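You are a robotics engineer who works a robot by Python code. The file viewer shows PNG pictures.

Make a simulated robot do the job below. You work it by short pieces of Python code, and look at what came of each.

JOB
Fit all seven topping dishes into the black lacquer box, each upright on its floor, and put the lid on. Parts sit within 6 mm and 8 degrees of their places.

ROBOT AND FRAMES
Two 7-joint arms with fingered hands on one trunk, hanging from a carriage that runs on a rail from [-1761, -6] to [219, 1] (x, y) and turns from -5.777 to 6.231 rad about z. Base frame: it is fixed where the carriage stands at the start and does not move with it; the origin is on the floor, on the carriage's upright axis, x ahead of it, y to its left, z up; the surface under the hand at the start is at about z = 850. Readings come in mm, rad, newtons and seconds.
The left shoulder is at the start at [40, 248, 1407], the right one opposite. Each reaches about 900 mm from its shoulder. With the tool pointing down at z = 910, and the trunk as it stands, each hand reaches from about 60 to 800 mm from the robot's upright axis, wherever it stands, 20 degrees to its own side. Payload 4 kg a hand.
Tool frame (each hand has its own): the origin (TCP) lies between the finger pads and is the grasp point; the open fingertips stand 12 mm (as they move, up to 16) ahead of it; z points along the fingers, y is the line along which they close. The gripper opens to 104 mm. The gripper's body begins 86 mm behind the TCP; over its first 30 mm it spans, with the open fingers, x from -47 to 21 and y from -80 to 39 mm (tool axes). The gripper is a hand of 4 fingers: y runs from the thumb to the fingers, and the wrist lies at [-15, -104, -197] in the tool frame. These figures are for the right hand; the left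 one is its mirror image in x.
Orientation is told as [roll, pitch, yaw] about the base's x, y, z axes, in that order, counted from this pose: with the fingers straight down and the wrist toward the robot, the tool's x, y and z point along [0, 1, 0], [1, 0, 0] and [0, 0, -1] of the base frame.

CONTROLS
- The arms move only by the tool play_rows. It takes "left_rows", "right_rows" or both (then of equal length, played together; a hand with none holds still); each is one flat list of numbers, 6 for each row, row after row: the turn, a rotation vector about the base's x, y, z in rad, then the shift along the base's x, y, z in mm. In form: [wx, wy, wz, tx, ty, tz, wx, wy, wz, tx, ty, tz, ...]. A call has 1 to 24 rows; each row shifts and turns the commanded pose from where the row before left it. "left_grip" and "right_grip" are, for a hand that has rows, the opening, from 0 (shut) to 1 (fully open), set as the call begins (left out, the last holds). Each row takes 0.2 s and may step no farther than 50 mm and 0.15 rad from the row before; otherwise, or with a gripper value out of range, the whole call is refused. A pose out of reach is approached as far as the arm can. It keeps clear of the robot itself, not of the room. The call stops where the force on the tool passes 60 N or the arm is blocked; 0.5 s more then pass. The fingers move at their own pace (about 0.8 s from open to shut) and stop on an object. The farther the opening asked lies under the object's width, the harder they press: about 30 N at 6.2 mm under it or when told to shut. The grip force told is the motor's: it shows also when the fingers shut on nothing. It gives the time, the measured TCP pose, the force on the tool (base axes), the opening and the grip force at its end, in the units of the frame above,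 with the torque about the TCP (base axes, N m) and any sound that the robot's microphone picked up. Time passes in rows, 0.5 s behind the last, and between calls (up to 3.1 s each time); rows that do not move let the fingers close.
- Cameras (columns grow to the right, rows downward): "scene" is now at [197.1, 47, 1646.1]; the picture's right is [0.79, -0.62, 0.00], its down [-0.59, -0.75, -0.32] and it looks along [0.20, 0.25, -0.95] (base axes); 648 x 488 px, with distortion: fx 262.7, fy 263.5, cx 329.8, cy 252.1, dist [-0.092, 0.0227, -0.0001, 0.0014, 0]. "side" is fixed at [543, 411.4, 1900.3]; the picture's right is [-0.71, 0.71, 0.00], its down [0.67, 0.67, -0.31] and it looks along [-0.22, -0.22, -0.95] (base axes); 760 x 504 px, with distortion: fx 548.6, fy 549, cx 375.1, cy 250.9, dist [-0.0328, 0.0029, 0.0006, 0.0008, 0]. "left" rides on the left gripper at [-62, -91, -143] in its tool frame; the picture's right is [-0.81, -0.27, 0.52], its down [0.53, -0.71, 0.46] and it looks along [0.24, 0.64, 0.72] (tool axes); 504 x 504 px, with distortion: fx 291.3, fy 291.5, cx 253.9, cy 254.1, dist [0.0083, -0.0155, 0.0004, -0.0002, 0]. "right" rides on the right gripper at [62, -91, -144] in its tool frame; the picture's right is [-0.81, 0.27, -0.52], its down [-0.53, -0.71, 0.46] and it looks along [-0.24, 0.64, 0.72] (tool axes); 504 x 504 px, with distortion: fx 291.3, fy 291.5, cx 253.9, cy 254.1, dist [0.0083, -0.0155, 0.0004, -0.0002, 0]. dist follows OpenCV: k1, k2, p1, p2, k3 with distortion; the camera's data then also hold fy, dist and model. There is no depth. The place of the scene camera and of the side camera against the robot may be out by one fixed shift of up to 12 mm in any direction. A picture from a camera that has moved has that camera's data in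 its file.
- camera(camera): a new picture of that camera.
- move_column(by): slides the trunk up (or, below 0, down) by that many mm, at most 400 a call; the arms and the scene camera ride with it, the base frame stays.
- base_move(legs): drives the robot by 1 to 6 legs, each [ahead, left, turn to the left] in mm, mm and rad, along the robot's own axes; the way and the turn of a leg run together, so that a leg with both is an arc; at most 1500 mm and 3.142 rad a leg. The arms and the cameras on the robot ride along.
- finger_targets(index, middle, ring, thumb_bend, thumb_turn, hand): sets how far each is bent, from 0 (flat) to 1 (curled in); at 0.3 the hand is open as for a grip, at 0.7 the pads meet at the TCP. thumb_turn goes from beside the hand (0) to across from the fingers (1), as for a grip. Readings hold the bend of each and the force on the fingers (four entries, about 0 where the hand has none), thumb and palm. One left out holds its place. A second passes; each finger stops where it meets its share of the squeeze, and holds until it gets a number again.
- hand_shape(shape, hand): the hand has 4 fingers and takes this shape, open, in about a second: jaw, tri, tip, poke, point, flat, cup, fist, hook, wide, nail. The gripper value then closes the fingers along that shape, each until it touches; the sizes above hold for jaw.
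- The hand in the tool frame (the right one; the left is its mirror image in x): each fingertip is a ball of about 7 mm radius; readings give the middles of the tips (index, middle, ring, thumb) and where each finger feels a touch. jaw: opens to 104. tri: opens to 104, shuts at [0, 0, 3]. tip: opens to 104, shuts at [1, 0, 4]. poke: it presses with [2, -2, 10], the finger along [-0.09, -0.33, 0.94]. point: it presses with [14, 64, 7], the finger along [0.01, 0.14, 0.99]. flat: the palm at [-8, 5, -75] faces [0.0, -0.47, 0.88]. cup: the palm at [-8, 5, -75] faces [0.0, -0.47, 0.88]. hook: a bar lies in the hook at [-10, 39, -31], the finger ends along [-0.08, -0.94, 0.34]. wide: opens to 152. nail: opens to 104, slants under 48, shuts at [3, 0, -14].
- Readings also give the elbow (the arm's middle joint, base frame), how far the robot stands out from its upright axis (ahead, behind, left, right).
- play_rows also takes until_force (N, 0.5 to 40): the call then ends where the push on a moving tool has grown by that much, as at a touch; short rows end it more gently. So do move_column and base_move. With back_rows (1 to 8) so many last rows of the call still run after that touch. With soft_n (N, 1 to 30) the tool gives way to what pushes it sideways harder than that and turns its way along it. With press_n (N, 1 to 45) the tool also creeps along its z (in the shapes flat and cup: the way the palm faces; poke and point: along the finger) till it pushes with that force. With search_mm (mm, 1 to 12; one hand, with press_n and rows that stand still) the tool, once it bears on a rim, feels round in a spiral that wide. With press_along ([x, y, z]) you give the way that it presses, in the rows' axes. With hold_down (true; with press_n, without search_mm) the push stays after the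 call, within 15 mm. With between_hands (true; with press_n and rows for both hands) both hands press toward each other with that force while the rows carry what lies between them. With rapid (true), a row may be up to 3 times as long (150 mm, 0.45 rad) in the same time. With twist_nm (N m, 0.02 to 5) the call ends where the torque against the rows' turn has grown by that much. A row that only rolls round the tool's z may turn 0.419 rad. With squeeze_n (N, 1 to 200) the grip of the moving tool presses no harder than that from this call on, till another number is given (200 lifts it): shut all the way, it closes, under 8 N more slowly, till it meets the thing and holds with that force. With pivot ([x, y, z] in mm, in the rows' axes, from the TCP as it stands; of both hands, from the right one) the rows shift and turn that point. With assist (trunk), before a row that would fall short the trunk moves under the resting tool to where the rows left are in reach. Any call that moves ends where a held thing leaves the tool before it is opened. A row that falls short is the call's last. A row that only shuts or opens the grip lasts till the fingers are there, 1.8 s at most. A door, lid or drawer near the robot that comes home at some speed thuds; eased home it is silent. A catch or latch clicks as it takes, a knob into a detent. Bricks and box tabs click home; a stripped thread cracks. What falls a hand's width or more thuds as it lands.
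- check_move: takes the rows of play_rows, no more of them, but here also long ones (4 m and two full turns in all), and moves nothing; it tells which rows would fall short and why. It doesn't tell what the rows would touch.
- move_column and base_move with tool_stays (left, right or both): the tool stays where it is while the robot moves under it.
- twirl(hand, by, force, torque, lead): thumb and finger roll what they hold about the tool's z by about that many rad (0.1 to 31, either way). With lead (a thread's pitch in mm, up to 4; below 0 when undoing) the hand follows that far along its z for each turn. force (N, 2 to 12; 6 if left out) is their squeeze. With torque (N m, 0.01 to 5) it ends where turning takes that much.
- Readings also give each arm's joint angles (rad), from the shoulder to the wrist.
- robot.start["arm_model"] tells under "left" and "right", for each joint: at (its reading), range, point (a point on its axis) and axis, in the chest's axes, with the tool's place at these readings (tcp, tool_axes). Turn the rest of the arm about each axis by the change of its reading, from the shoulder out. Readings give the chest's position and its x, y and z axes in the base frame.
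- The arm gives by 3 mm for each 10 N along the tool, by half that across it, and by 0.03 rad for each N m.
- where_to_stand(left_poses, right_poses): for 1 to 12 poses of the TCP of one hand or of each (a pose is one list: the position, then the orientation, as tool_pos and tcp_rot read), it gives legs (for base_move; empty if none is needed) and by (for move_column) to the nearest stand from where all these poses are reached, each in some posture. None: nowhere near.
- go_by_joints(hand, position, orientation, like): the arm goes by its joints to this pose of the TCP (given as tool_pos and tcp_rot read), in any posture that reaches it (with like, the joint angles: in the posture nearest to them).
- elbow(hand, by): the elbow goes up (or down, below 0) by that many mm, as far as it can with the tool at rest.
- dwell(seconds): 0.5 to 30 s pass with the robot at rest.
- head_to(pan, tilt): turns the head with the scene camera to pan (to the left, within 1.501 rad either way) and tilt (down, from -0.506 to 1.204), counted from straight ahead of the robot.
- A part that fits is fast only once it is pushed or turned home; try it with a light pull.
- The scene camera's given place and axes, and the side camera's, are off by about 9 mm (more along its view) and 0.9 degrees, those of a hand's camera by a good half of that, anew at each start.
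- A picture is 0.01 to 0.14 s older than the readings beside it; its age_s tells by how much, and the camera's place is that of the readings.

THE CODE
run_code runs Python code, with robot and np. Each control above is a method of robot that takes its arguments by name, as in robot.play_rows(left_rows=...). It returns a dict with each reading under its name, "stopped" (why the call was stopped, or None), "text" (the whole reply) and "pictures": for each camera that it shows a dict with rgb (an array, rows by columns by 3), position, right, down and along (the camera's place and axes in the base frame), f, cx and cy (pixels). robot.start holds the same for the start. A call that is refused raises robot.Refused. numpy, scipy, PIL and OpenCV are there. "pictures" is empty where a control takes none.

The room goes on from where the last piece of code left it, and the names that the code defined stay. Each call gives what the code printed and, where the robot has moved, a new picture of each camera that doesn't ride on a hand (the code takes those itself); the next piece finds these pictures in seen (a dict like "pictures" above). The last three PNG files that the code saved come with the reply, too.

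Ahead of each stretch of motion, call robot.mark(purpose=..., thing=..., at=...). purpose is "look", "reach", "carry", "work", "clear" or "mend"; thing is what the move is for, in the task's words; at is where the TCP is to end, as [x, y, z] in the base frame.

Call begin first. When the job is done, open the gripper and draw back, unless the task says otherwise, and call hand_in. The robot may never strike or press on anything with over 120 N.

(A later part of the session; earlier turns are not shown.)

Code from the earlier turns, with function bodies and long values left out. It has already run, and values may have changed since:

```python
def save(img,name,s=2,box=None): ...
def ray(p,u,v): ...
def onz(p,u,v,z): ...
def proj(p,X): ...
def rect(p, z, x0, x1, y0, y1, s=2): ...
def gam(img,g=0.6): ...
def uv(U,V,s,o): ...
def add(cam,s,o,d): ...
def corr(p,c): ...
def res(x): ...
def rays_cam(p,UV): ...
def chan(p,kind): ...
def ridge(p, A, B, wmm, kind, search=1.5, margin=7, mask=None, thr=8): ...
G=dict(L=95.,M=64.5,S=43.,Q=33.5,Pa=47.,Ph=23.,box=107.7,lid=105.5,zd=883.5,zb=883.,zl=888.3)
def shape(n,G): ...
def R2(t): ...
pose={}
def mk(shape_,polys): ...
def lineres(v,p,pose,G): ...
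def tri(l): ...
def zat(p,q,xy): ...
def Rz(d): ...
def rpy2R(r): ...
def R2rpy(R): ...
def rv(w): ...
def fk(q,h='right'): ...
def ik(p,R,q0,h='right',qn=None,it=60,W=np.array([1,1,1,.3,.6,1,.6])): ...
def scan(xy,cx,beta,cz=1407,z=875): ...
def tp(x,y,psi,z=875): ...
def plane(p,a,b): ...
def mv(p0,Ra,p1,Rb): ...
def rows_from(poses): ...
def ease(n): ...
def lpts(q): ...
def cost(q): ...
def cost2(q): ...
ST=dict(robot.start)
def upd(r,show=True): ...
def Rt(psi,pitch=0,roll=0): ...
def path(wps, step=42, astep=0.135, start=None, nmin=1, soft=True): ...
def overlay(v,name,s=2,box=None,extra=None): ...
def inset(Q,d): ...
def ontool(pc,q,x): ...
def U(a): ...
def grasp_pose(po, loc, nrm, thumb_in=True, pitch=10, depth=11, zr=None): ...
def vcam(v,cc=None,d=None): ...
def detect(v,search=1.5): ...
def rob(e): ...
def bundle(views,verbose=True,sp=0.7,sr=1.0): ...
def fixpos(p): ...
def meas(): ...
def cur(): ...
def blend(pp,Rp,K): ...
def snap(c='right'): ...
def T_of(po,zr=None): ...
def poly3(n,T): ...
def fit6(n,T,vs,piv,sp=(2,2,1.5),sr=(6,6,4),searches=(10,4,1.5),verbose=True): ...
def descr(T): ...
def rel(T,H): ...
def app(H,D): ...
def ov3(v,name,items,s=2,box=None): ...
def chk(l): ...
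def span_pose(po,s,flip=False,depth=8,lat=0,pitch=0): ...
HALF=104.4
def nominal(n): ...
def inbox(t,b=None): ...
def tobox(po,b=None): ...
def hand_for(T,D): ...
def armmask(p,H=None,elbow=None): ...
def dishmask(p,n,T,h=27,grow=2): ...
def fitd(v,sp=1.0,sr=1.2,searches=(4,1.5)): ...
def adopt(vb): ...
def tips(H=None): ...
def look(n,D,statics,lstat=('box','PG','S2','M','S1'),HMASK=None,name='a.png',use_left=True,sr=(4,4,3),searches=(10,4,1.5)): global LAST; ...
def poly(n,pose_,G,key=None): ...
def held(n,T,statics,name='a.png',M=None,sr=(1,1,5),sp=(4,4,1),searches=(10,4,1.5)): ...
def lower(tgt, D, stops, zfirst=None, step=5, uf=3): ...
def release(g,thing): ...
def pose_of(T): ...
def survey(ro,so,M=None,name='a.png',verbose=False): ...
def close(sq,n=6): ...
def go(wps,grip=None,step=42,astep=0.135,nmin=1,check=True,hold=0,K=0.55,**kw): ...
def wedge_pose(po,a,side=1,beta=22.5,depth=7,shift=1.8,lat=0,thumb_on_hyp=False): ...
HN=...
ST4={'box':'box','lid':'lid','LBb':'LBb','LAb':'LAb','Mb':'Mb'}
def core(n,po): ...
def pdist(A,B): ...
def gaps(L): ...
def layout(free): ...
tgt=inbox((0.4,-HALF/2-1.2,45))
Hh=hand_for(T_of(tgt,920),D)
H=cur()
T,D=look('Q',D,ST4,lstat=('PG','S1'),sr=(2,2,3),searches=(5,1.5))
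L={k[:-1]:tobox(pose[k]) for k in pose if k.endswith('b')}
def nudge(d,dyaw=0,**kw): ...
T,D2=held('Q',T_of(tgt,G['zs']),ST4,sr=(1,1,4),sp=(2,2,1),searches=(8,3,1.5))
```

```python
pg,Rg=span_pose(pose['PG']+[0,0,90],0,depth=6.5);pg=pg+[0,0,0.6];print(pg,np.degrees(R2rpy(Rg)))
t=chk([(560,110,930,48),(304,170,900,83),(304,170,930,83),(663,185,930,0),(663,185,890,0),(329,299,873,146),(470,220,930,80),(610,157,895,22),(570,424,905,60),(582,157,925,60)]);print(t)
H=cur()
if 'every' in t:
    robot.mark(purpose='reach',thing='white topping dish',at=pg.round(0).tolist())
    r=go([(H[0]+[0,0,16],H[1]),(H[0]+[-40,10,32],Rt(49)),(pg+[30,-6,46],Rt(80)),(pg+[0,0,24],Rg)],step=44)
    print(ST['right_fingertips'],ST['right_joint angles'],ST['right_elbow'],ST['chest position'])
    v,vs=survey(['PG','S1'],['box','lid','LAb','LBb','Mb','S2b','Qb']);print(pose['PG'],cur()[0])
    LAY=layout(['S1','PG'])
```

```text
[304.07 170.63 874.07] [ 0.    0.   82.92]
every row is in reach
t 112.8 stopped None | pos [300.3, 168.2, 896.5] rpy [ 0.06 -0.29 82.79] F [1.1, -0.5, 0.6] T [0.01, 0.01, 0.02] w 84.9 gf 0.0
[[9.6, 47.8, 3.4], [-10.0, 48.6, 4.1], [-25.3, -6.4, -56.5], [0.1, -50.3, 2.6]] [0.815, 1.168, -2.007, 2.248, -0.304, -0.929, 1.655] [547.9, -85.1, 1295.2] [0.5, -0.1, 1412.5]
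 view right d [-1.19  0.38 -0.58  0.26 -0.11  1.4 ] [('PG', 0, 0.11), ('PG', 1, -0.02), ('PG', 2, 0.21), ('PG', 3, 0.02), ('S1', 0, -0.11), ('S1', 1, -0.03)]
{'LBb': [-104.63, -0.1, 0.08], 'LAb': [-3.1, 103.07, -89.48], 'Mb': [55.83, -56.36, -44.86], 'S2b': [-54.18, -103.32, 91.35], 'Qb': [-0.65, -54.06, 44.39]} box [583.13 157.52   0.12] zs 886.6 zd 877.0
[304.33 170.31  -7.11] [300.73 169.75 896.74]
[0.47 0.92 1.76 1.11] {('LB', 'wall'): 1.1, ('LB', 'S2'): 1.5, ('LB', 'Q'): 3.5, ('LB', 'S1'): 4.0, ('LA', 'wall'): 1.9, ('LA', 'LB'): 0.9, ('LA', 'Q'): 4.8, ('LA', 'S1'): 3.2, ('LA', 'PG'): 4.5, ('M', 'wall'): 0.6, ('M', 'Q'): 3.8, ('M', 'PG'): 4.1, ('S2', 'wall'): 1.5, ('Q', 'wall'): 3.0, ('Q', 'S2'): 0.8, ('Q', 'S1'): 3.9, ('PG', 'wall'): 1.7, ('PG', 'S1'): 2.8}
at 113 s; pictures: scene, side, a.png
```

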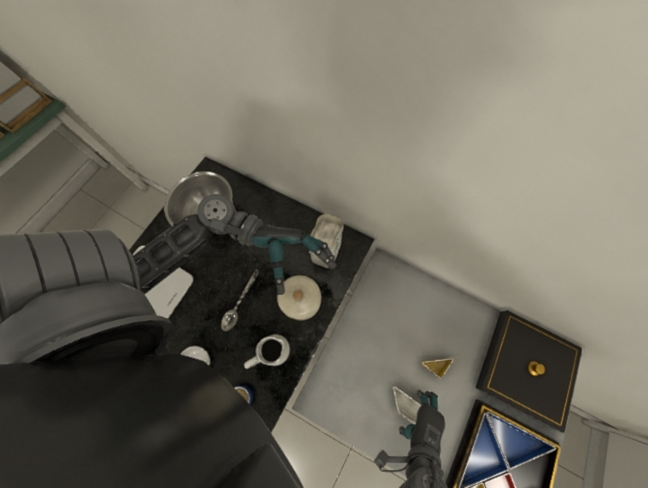

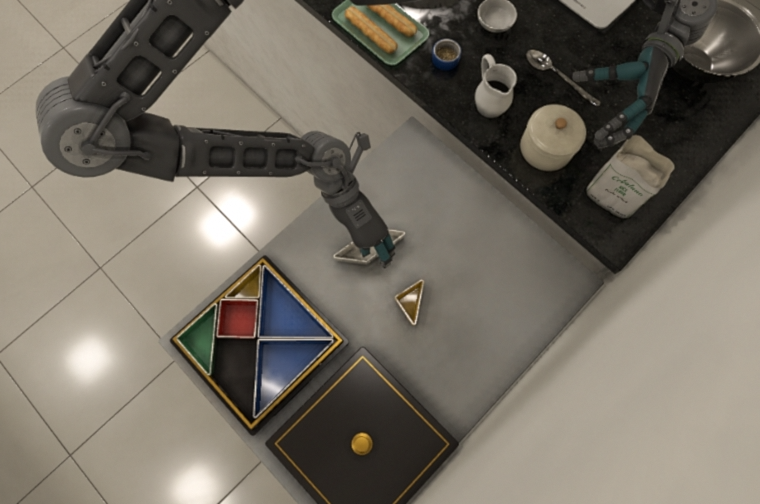

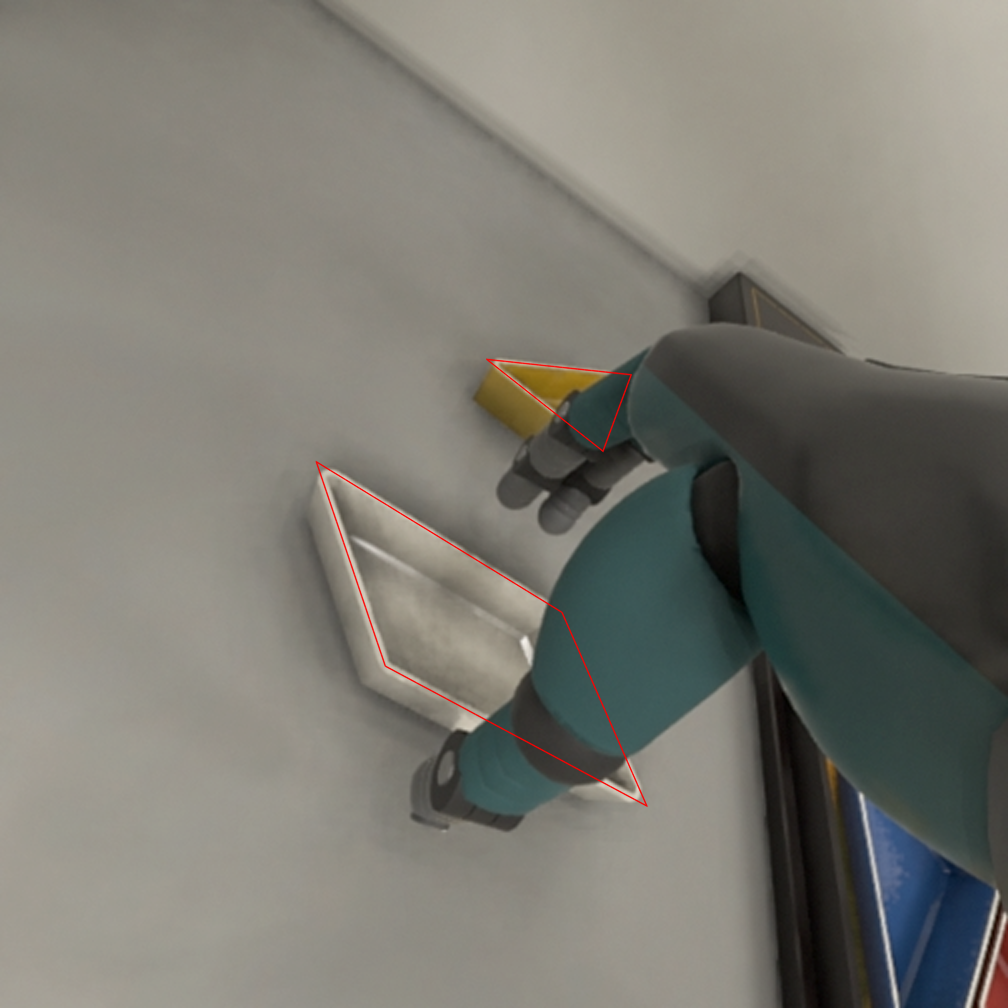

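```python
pg,Rg=span_pose(pose['PG']+[0,0,90],0,depth=6.5);pg=pg+[0,0,0.6]
r=go([(pg,Rg)],step=8,until_force=4,grip=0.68)
assert not r['stopped']
close(12)
HP=mk((504,504),[[(238,265),(246,230),(315,170),(350,155),(504,175),(504,504),(490,450),(420,415),(378,332),(308,388),(262,396),(218,388),(212,345),(235,332),(260,322),(268,288),(248,282)]])
T,D=held('PG',T_of(pose['PG']),{'S1':'S1'},M=HP,name='b.png',searches=(8,3,1.5))
assert ST['right_finger forces'][4]>6
tgt=inbox((LAY['PG'][0]+0.4,LAY['PG'][1]+0.6,-90));Hh=hand_for(T_of(tgt,920),D);print(Hh[0],np.degrees(R2rpy(Hh[1])))
H=cur()
robot.mark(purpose='carry',thing='white topping dish',at=[round(Hh[0][0]),round(Hh[0][1]),890])
r=go([(H[0]+[0,0,12],H[1]),(H[0]+[22,0,50],Rt(78)),((500,178,938),Rt(35)),(Hh[0]+[-20,0,14],Rz(3)@Hh[1]),Hh],step=36,astep=0.13,hold=1)
print(ST['right_fingertips'],ST['right_finger forces'],ST['right_joint angles'],ST['right_elbow'])
ST4['Qb']='Qb'
T,D=look('PG',D,ST4,lstat=('S1','LBb'),sr=(2,2,3),HMASK=HP,searches=(8,3,1.5));print(D[0],tobox(tgt))
```

```text
t 114.2 stopped None | pos [306.0, 169.9, 873.7] rpy [ 0.06 -0.17 82.74] F [0.4, 0.2, -0.6] T [0.0, 0.0, 0.04] w 72.8 gf 0.1
t 116.6 stopped None | pos [306.1, 169.8, 873.6] rpy [ 0.06 -0.17 82.74] F [-0.1, 0.1, -0.8] T [0.0, 0.0, -0.01] w 44.0 gf 12.0
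[[8.7, 26.6, 4.0], [-7.6, 27.1, 4.0], [-25.6, -5.6, -62.6], [0.0, -33.6, 2.8]] [5.5, 6.2, 0.1, 0.0, 11.8, 0.0]
 view right d [-0.48  0.01 -0.13 -0.01  0.12  0.14] [('S1', 0, -0.02), ('S1', 1, -0.0)]
 fit PG dx [-0.61 -2.92  0.25  0.9  -0.35 -0.32] sd [0.14 0.12 0.16 0.39 0.22 0.11] [('r', 0, 13, 0.1), ('r', 1, 8, 0.09), ('r', 2, 15, 0.08), ('r', 3, 40, 0.13), ('s', 0, 5, 0.09), ('s', 1, 8, 0.12), ('s', 2, 5, 0.2), ('s', 3, 4, 0.02)]
pos [303.7 167.3 877.2] roll/pitch/yaw [ 0.94 -0.23 -7.43] corners z [876.73 877.13 877.73 877.32] D [ 0.56 -3.02 -3.5 ] tips z [869.79 869.77 870.87]
[666.5  184.97 916.45] [0.28 0.84 0.36]
t 120.1 stopped None | pos [666.1, 181.7, 917.3] rpy [0.11 0.69 0.29] F [0.2, 0.6, -0.2] T [-0.05, 0.0, 0.04] w 43.6 gf 12.1
[[8.7, 26.6, 4.0], [-7.6, 27.1, 4.0], [-24.3, -3.8, -64.9], [0.8, -33.4, 3.1]] [5.7, 5.9, 0.0, 0.0, 11.7, 0.0] [0.991, 1.306, -1.735, 1.696, 0.543, -1.079, 2.084] [557.8, -99.2, 1347.3]
 view right d [ 0.21 -0.61 -0.47  0.64  0.44  0.13] [('box', 0, 0.04), ('box', 3, 0.53), ('lid', 2, 0.13), ('lid', 3, 0.07), ('LAb', 0, 0.07), ('LAb', 2, -0.11), ('Mb', 0, 0.1), ('Mb', 1, -0.12), ('Mb', 2, 0.06), ('Qb', 2, 0.05), ('Qb', 3, -0.16)]
 view left d [ 0.12 -0.76 -0.62 -0.13  1.13 -0.78] [('S1', 0, 0.1), ('S1', 1, 0.04), ('S1', 2, 0.09), ('LBb', 0, 0.24), ('LBb', 1, 0.16), ('LBb', 2, 0.21)]
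 fit PG dx [-0.36 -0.56 -0.3  -0.57  1.41 -0.15] sd [0.23 0.23 0.32 0.29 0.67 0.23] [('r', 0, 10, 0.43), ('r', 1, 9, 0.06), ('r', 2, 21, 0.03), ('r', 3, 40, 0.13), ('s', 2, 11, 0.0), ('s', 3, 16, 0.15)]
pos [663.2 182.7 919.7] roll/pitch/yaw [ -1.34  -0.63 -90.05] corners z [919.96 921.04 919.39 918.3 ] in box [ 80.1   24.98 -90.17] tips z [912.04 911.97 913.72]
[ 0.04 -3.29 -3.26] [ 80.46  27.81 -90.  ]
at 120 s; pictures: scene, side, b.png, a.png
```

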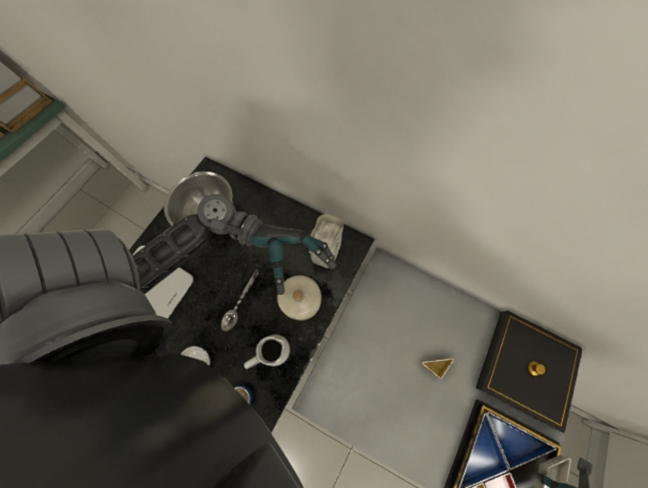

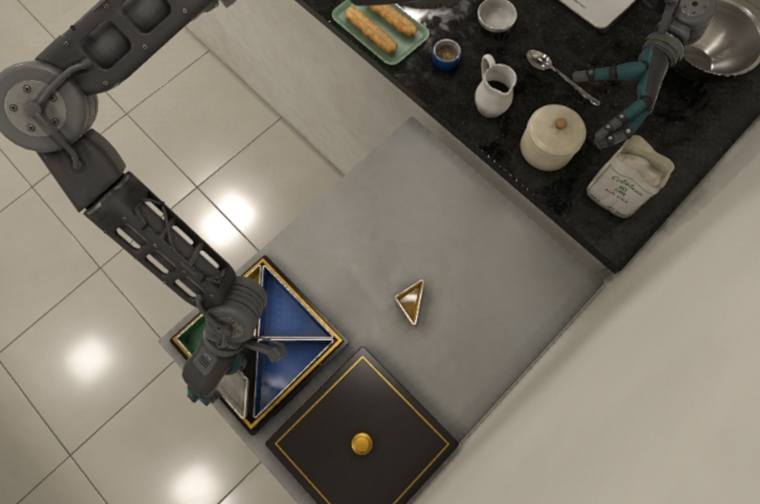

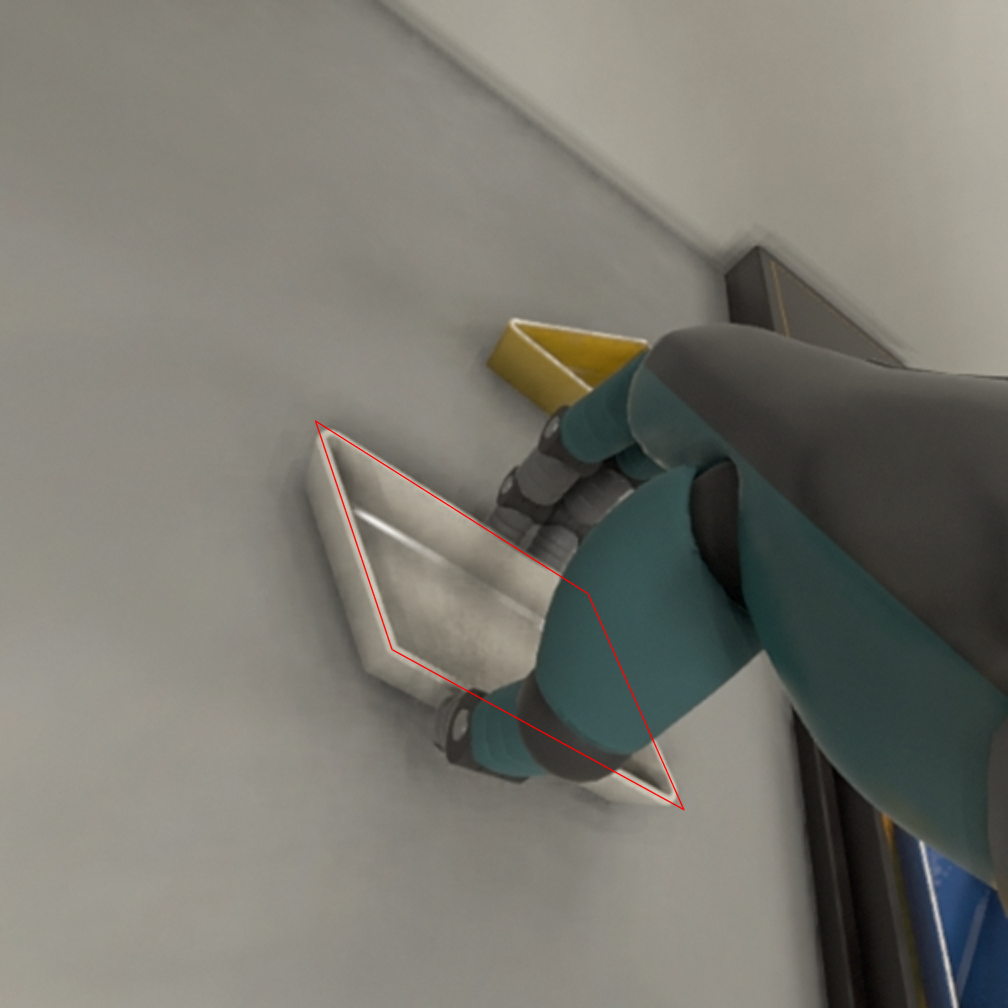

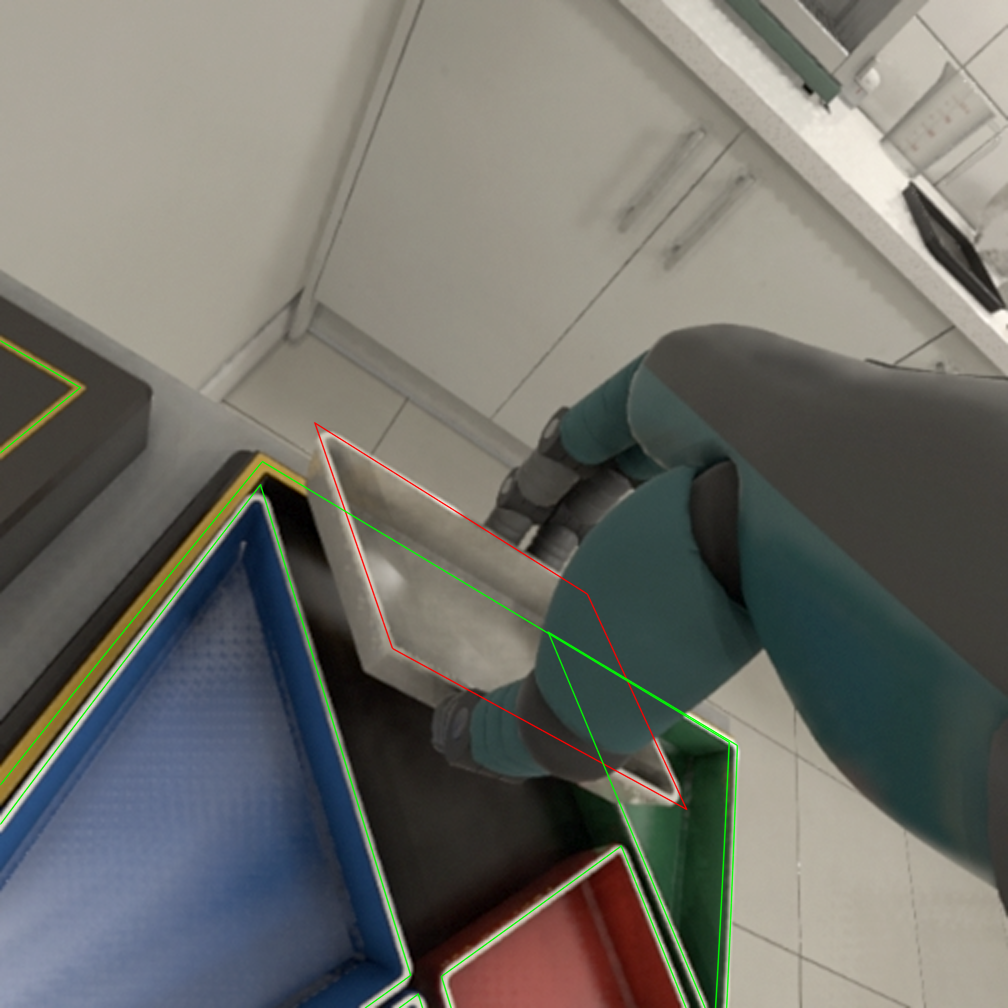

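```python
r=lower(tgt,D,{0:G['zb'],1:G['zb']},zfirst=916)
T,D=look('PG',D,ST4,lstat=('S1','LBb'),sr=(1.5,1.5,3),HMASK=HP,searches=(5,1.5));print(D[0],tobox(tgt))
L={k[:-1]:tobox(pose[k]) for k in pose if k.endswith('b')};L['PG']=tobox(pose_of(T));print({k:round(float(v),1) for k,v in gaps(L).items() if 'PG' in k and v<10})
```

```text
rim at release 893.4
t 121.8 stopped None | pos [666.7, 187.3, 889.2] rpy [ 0.8  -0.34  0.4 ] F [-0.3, -0.1, -0.4] T [0.01, 0.01, 0.0] w 43.4 gf 11.7
[[8.7, 26.6, 4.0], [-7.6, 27.1, 4.0], [-24.3, -3.8, -64.9], [0.8, -33.4, 3.1]] [6.1, 5.8, 0.1, 0.1, 11.7, 0.1]
 view right d [-0.05 -0.09 -0.11 -1.38  0.19  0.46] [('box', 0, -0.08), ('lid', 3, 0.09), ('LAb', 0, 0.06), ('LAb', 2, -0.08), ('Mb', 0, -0.01), ('Mb', 1, -0.2), ('Mb', 2, -0.01), ('Qb', 2, 0.14), ('Qb', 3, -0.07)]
 view left d [ 0.01 -0.83 -0.7  -0.2   1.13 -0.78] [('S1', 0, 0.04), ('S1', 1, -0.01), ('S1', 2, 0.01), ('LBb', 0, 0.22), ('LBb', 1, 0.21), ('LBb', 2, 0.22)]
 fit PG dx [ 0.53  1.09 -0.75 -0.01 -0.54 -0.49] sd [0.2  0.18 0.28 0.29 0.54 0.19] [('r', 0, 11, 0.14), ('r', 1, 8, 0.01), ('r', 2, 21, 0.02), ('r', 3, 40, 0.07), ('s', 2, 10, 0.05), ('s', 3, 15, 0.05), ('l', 0, 4, 0.25)]
pos [663.9 187.3 892. ] roll/pitch/yaw [  0.39  -0.11 -90.41] corners z [891.82 892.01 892.25 892.05] in box [ 80.83  29.66 -90.53] tips z [885.88 885.67 886.23]
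[ 1.14 -2.79 -2.47] [ 80.46  27.81 -90.  ]
{('LA', 'PG'): 3.3, ('M', 'PG'): 5.4, ('PG', 'wall'): 0.3}
at 122 s; pictures: scene, side, a.png
```

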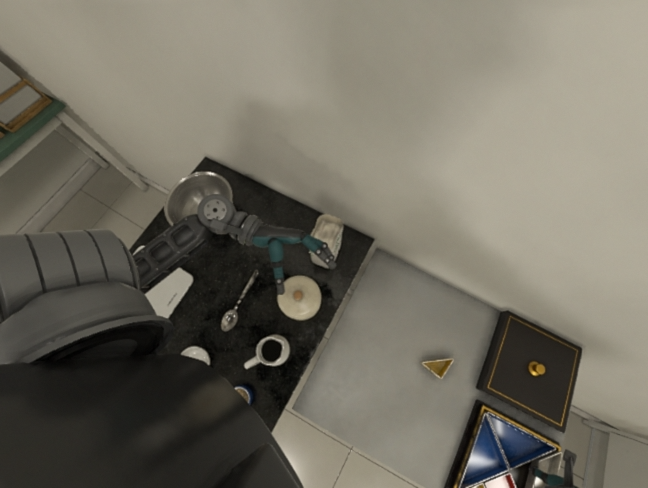

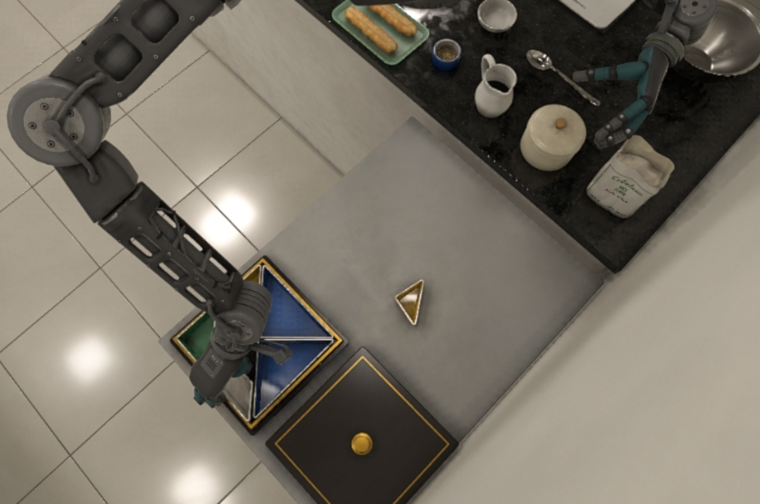

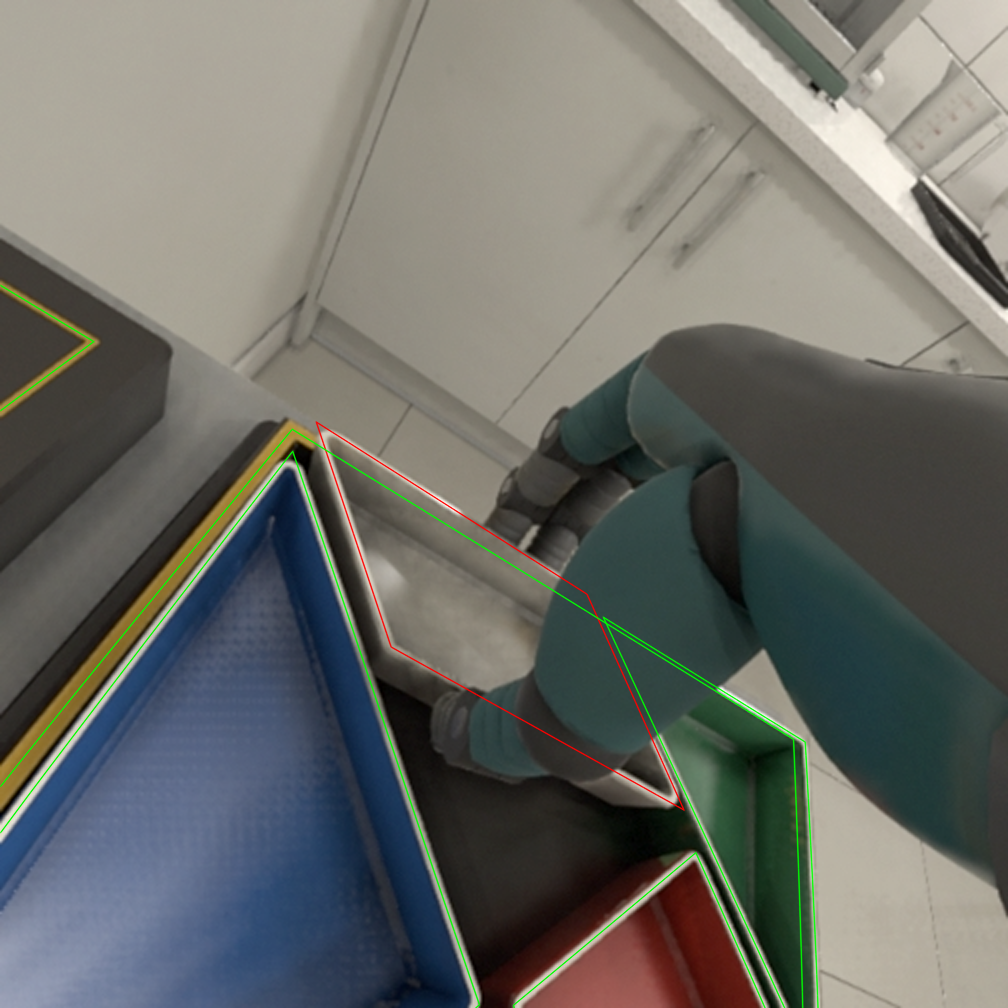

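```python
r=nudge([-0.2,-2.0,0.4],0.3)
release(0.56,'white topping dish')
T,D2=held('PG',T_of(tgt,G['zs']),ST4,sr=(1,1,4),sp=(2,2,1),searches=(6,3,1.5),M=HP)
pose['PGb']=pose_of(T);print(tobox(pose['PGb']))
LAY=layout(['S1'])
for side in (1,-1):
    pg,Rg,wd=wedge_pose(pose['S1'],G['S'],side=side,depth=5.5);psi=np.degrees(R2rpy(Rg))[2];print(side,pg,psi,wd)
    print(chk([(663,185,925,0),(480,250,930,psi/2),(pg[0],pg[1],875,psi),(470,220,930,psi-60),(612,157,895,psi-123.7),(570,424,930,60),(570,424,900,60),(582,157,925,60)]))
```

```text
t 122.4 stopped None | pos [668.3, 184.9, 890.3] rpy [ 0.63 -0.4   0.8 ] F [-0.5, -0.3, -0.6] T [0.03, 0.01, -0.01] w 42.8 gf 11.4
t 123.8 stopped None | pos [668.0, 185.1, 890.2] rpy [ 0.63 -0.4   0.92] F [-0.5, -0.5, 0.1] T [0.0, 0.04, 0.01] w 58.7 gf 0.0
[[8.8, 36.0, 3.8], [-9.3, 36.0, 3.5], [-25.5, -7.0, -55.8], [0.5, -36.8, 3.0]] [0.1, 0.0, 0.0, 0.1, 0.1, 0.0] []
 view right d [ 0.03  0.16 -0.05 -0.28 -0.34  0.18] [('box', 0, -0.13), ('lid', 3, 0.03), ('LAb', 0, 0.09), ('LAb', 2, -0.04), ('Mb', 0, 0.0), ('Mb', 1, -0.09), ('Mb', 2, -0.13), ('Qb', 2, 0.14), ('Qb', 3, 0.01)]
 fit PG dx [ 0.23 -0.16 -0.48  0.15  0.08 -0.09] sd [0.17 0.18 0.29 0.28 0.5  0.19] [('r', 0, 13, 0.06), ('r', 1, 8, 0.04), ('r', 2, 23, 0.03), ('r', 3, 40, 0.06), ('s', 2, 10, 0.08), ('s', 3, 15, 0.05)]
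pos [663.8 185.3 886.1] roll/pitch/yaw [ -0.08   0.15 -89.97] corners z [886.24 885.98 886.04 886.3 ] D [ 0.61 -3.85  3.99] tips z [886.72 886.81 886.88]
[ 80.68  27.66 -90.09]
[0.76 0.91] {('LB', 'wall'): 1.1, ('LB', 'S2'): 1.5, ('LB', 'Q'): 3.5, ('LB', 'S1'): 4.2, ('LA', 'wall'): 1.9, ('LA', 'LB'): 0.9, ('LA', 'Q'): 4.8, ('LA', 'PG'): 4.6, ('LA', 'S1'): 3.4, ('M', 'wall'): 0.6, ('M', 'Q'): 3.8, ('M', 'PG'): 4.0, ('S2', 'wall'): 1.5, ('Q', 'wall'): 3.0, ('Q', 'S2'): 0.8, ('Q', 'S1'): 4.1, ('PG', 'wall'): 1.0, ('PG', 'S1'): 3.0}
1 [328.6  306.92 875.28] 146.15063712324408 52.95155927521977
every row is in reach
-1 [323.54 303.55 875.28] 101.15063712324405 52.95155927521977
every row is in reach
at 124 s; pictures: scene, side, a.png
```

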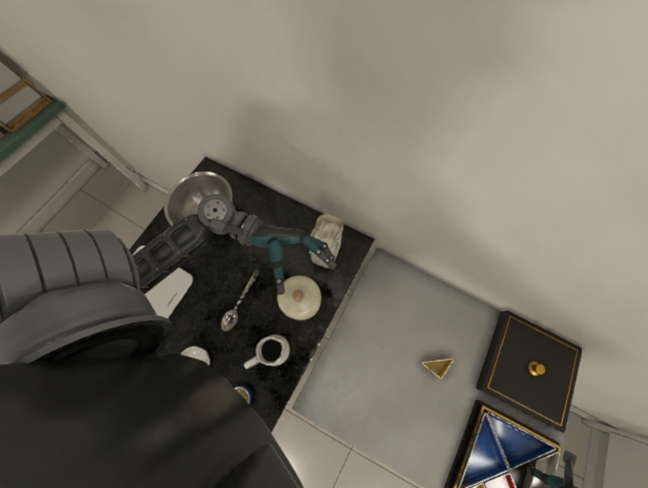

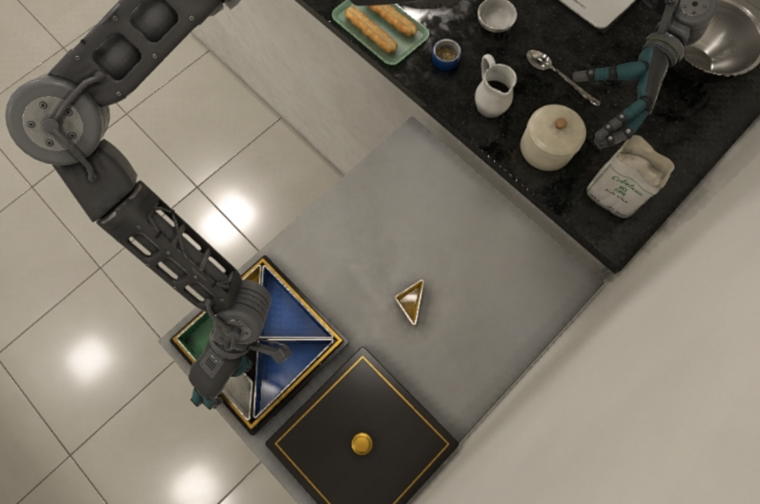

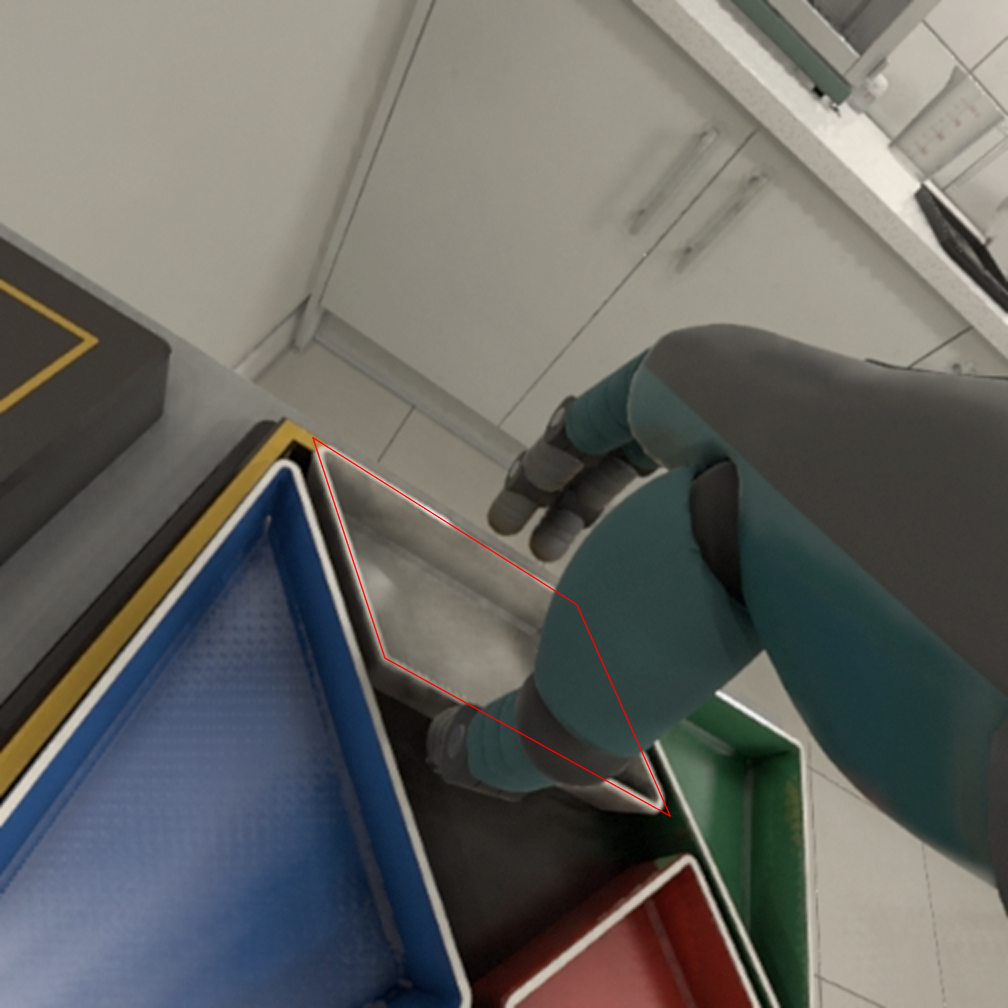

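```python
gS1=dict(side=1,depth=5.5,lat=1.5)
pg,Rg,wd=wedge_pose(pose['S1'],G['S'],**gS1)
H=cur()
robot.mark(purpose='reach',thing='last small yellow topping dish',at=pg.round(0).tolist())
r=go([(H[0]+[0,0,24],H[1]),(H[0]+[-36,12,42],Rt(14)),((470,258,936),Rt(84)),(pg+[14,-4,42],Rt(140)),(pg+[0,0,24],Rg)],step=44,astep=0.145,hold=1)
print(ST['right_fingertips'],ST['right_joint angles'],ST['right_elbow'],ST['chest position'])
v,vs=survey(['S1'],['box','lid','LAb','LBb','Mb','S2b','Qb','PGb'],M=HP);print(pose['S1'],cur()[0])
LAY=layout(['S1'])
```

```text
t 129.8 stopped None | pos [328.6, 309.1, 900.9] rpy [  0.23  -0.11 146.28] F [0.6, 0.7, 0.5] T [-0.01, 0.03, 0.01] w 58.7 gf 0.0
[[8.8, 36.0, 3.8], [-9.3, 36.0, 3.5], [-24.6, -6.4, -54.7], [0.5, -36.8, 3.0]] [0.595, 0.941, -1.218, 1.716, 1.494, -0.724, -0.93] [521.6, -43.7, 1240.3] [0.4, 0.1, 1412.4]
 view right d [-0.29  0.35  0.42  0.15  0.07  0.13] [('S1', 0, -0.02), ('S1', 1, -0.04), ('S1', 2, -0.01)]
{'LBb': [-104.66, -0.08, 0.07], 'LAb': [-3.12, 103.12, -89.49], 'Mb': [55.84, -56.38, -44.93], 'S2b': [-54.21, -103.34, 91.35], 'Qb': [-0.73, -54.22, 44.32], 'PGb': [80.36, 27.78, -90.41]} box [583.23 157.58   0.13] zs 886.5 zd 876.9
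[317.26 318.59 -56.37] [328.7  309.02 900.55]
[0.32 0.91] {('LB', 'wall'): 1.1, ('LB', 'S2'): 1.5, ('LB', 'Q'): 3.5, ('LB', 'S1'): 3.9, ('LA', 'wall'): 1.9, ('LA', 'LB'): 0.9, ('LA', 'Q'): 5.0, ('LA', 'PG'): 4.3, ('LA', 'S1'): 3.2, ('M', 'wall'): 0.7, ('M', 'Q'): 3.7, ('M', 'PG'): 4.5, ('S2', 'wall'): 1.5, ('Q', 'wall'): 2.9, ('Q', 'S2'): 0.7, ('Q', 'S1'): 3.9, ('PG', 'wall'): 0.9, ('PG', 'S1'): 2.7}
at 130 s; pictures: scene, side, a.png
```

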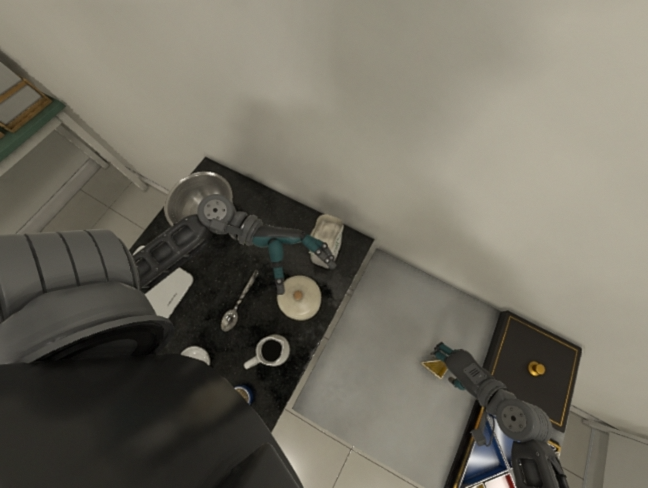

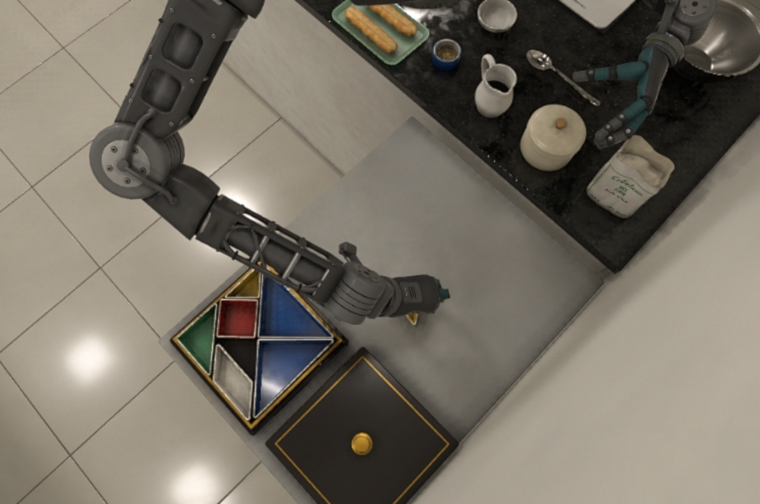

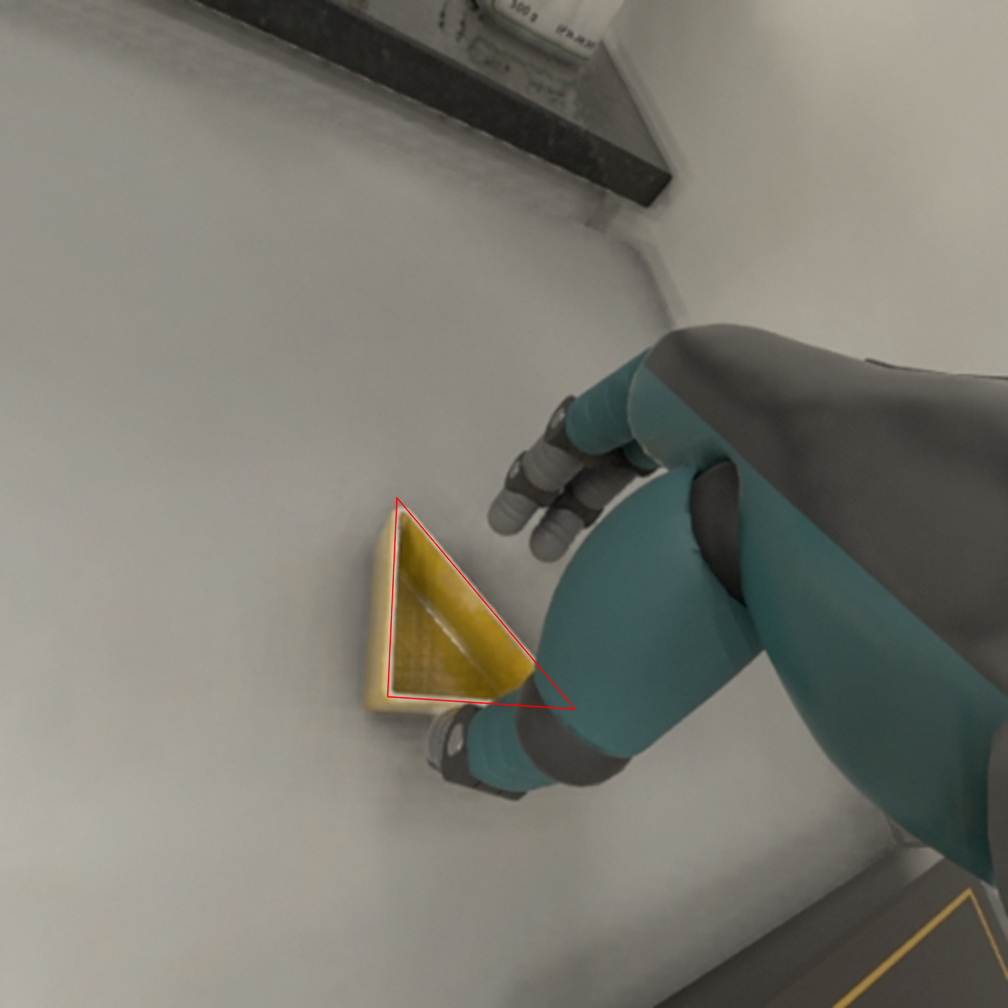

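```python
pg,Rg,wd=wedge_pose(pose['S1'],G['S'],**gS1)
r=go([(pg,Rg)],step=8,until_force=4)
assert not r['stopped']
close(9)
T,D=held('S1',T_of(pose['S1']),{},M=HN,name='b.png',searches=(10,3,1.5))
assert ST['right_finger forces'][4]>4 and (T[0][2]-tips()[:,2]).min()>3
tgt=inbox((LAY['S1'][0],LAY['S1'][1]-0.3,180));Hh=hand_for(T_of(tgt,920),D);print(Hh[0],np.degrees(R2rpy(Hh[1])))
H=cur()
robot.mark(purpose='carry',thing='last small yellow topping dish',at=[round(Hh[0][0]),round(Hh[0][1]),897])
r=go([(H[0]+[0,0,12],H[1]),(H[0]+[16,-8,50],Rt(138)),((470,230,938),Rt(80)),(Hh[0]+[-14,8,13],Rz(6)@Hh[1]),Hh],step=36,astep=0.14,hold=1)
print(ST['right_fingertips'],ST['right_finger forces'],ST['right_joint angles'],ST['right_elbow'])
ST4['PGb']='PGb'
T,D=look('S1',D,ST4,sr=(2,2,3),HMASK=HN,searches=(8,3,1.5),use_left=False);print(D[0],tobox(tgt))
```

```text
t 131.3 stopped None | pos [330.8, 307.6, 874.6] rpy [  0.23  -0.11 146.16] F [-0.6, -0.3, -0.4] T [0.03, -0.02, 0.01] w 58.7 gf 0.1
t 133.7 stopped None | pos [330.7, 307.6, 874.6] rpy [  0.23  -0.11 146.16] F [0.2, -0.5, -0.3] T [-0.01, 0.0, -0.02] w 34.1 gf 7.2
[[9.4, 24.4, 3.8], [-8.4, 19.0, 3.6], [-25.1, -5.3, -64.9], [0.4, -28.9, 3.3]] [3.5, 3.0, 0.0, 0.0, 6.7, 0.1]
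 fit S1 dx [ 1.27 -2.2  -0.13  0.12 -0.09  0.21] sd [0.76 0.58 0.98 0.8  0.95 0.55] [('r', 0, 11, 0.03), ('r', 1, 40, 0.16)]
pos [318.5 316.3 876.8] roll/pitch/yaw [  0.14   0.05 -56.16] corners z [876.9  876.67 876.74] D [-0.5  14.44 -1.89] tips z [871.13 871.28 871.54]
[620.13 153.26 918.09] [ 0.28 -0.08 22.44]
t 137.8 stopped None | pos [621.2, 154.3, 918.7] rpy [ 0.34  0.17 22.29] F [-0.7, 0.6, -0.3] T [0.0, 0.02, 0.0] w 31.9 gf 8.9
[[7.0, 26.7, 3.9], [-8.8, 18.9, 5.1], [-25.0, -3.7, -66.2], [-1.0, -28.4, 2.7]] [4.2, 3.6, 0.0, 0.0, 7.7, 0.0] [-0.042, 1.417, -0.737, 1.902, 0.269, -0.918, 1.84] [542.0, -170.4, 1341.5]
 view right d [ 0.83 -0.5   0.63 -0.38 -0.08 -0.01] [('box', 0, -0.35), ('box', 2, 0.27), ('lid', 2, -0.08), ('lid', 3, 0.12), ('LBb', 1, -0.02), ('LBb', 2, 0.15), ('LAb', 0, 0.02), ('LAb', 1, 0.27), ('LAb', 2, 0.08), ('Mb', 0, 0.03), ('Mb', 1, -0.18), ('Qb', 0, 0.15), ('Qb', 1, 0.04), ('Qb', 2, 0.07), ('Qb', 3, 0.19), ('PGb', 2, -0.05), ('PGb', 3, 0.08)]
 fit S1 dx [-0.78 -1.35  0.69  0.67  0.86 -0.09] sd [0.85 0.52 1.02 1.15 1.64 0.8 ] [('r', 0, 11, 0.03), ('r', 1, 40, 0.06), ('s', 1, 15, 0.1)]
pos [634.4 156.9 921.5] roll/pitch/yaw [ -0.62  -1.01 179.95] corners z [920.97 921.99 922.31] in box [ 51.14  -0.79 179.82] tips z [915.17 913.9  916.4 ]
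[-1.5  13.23 -2.44] [ 50.44   0.61 180.  ]
at 138 s; pictures: scene, side, b.png, a.png
```

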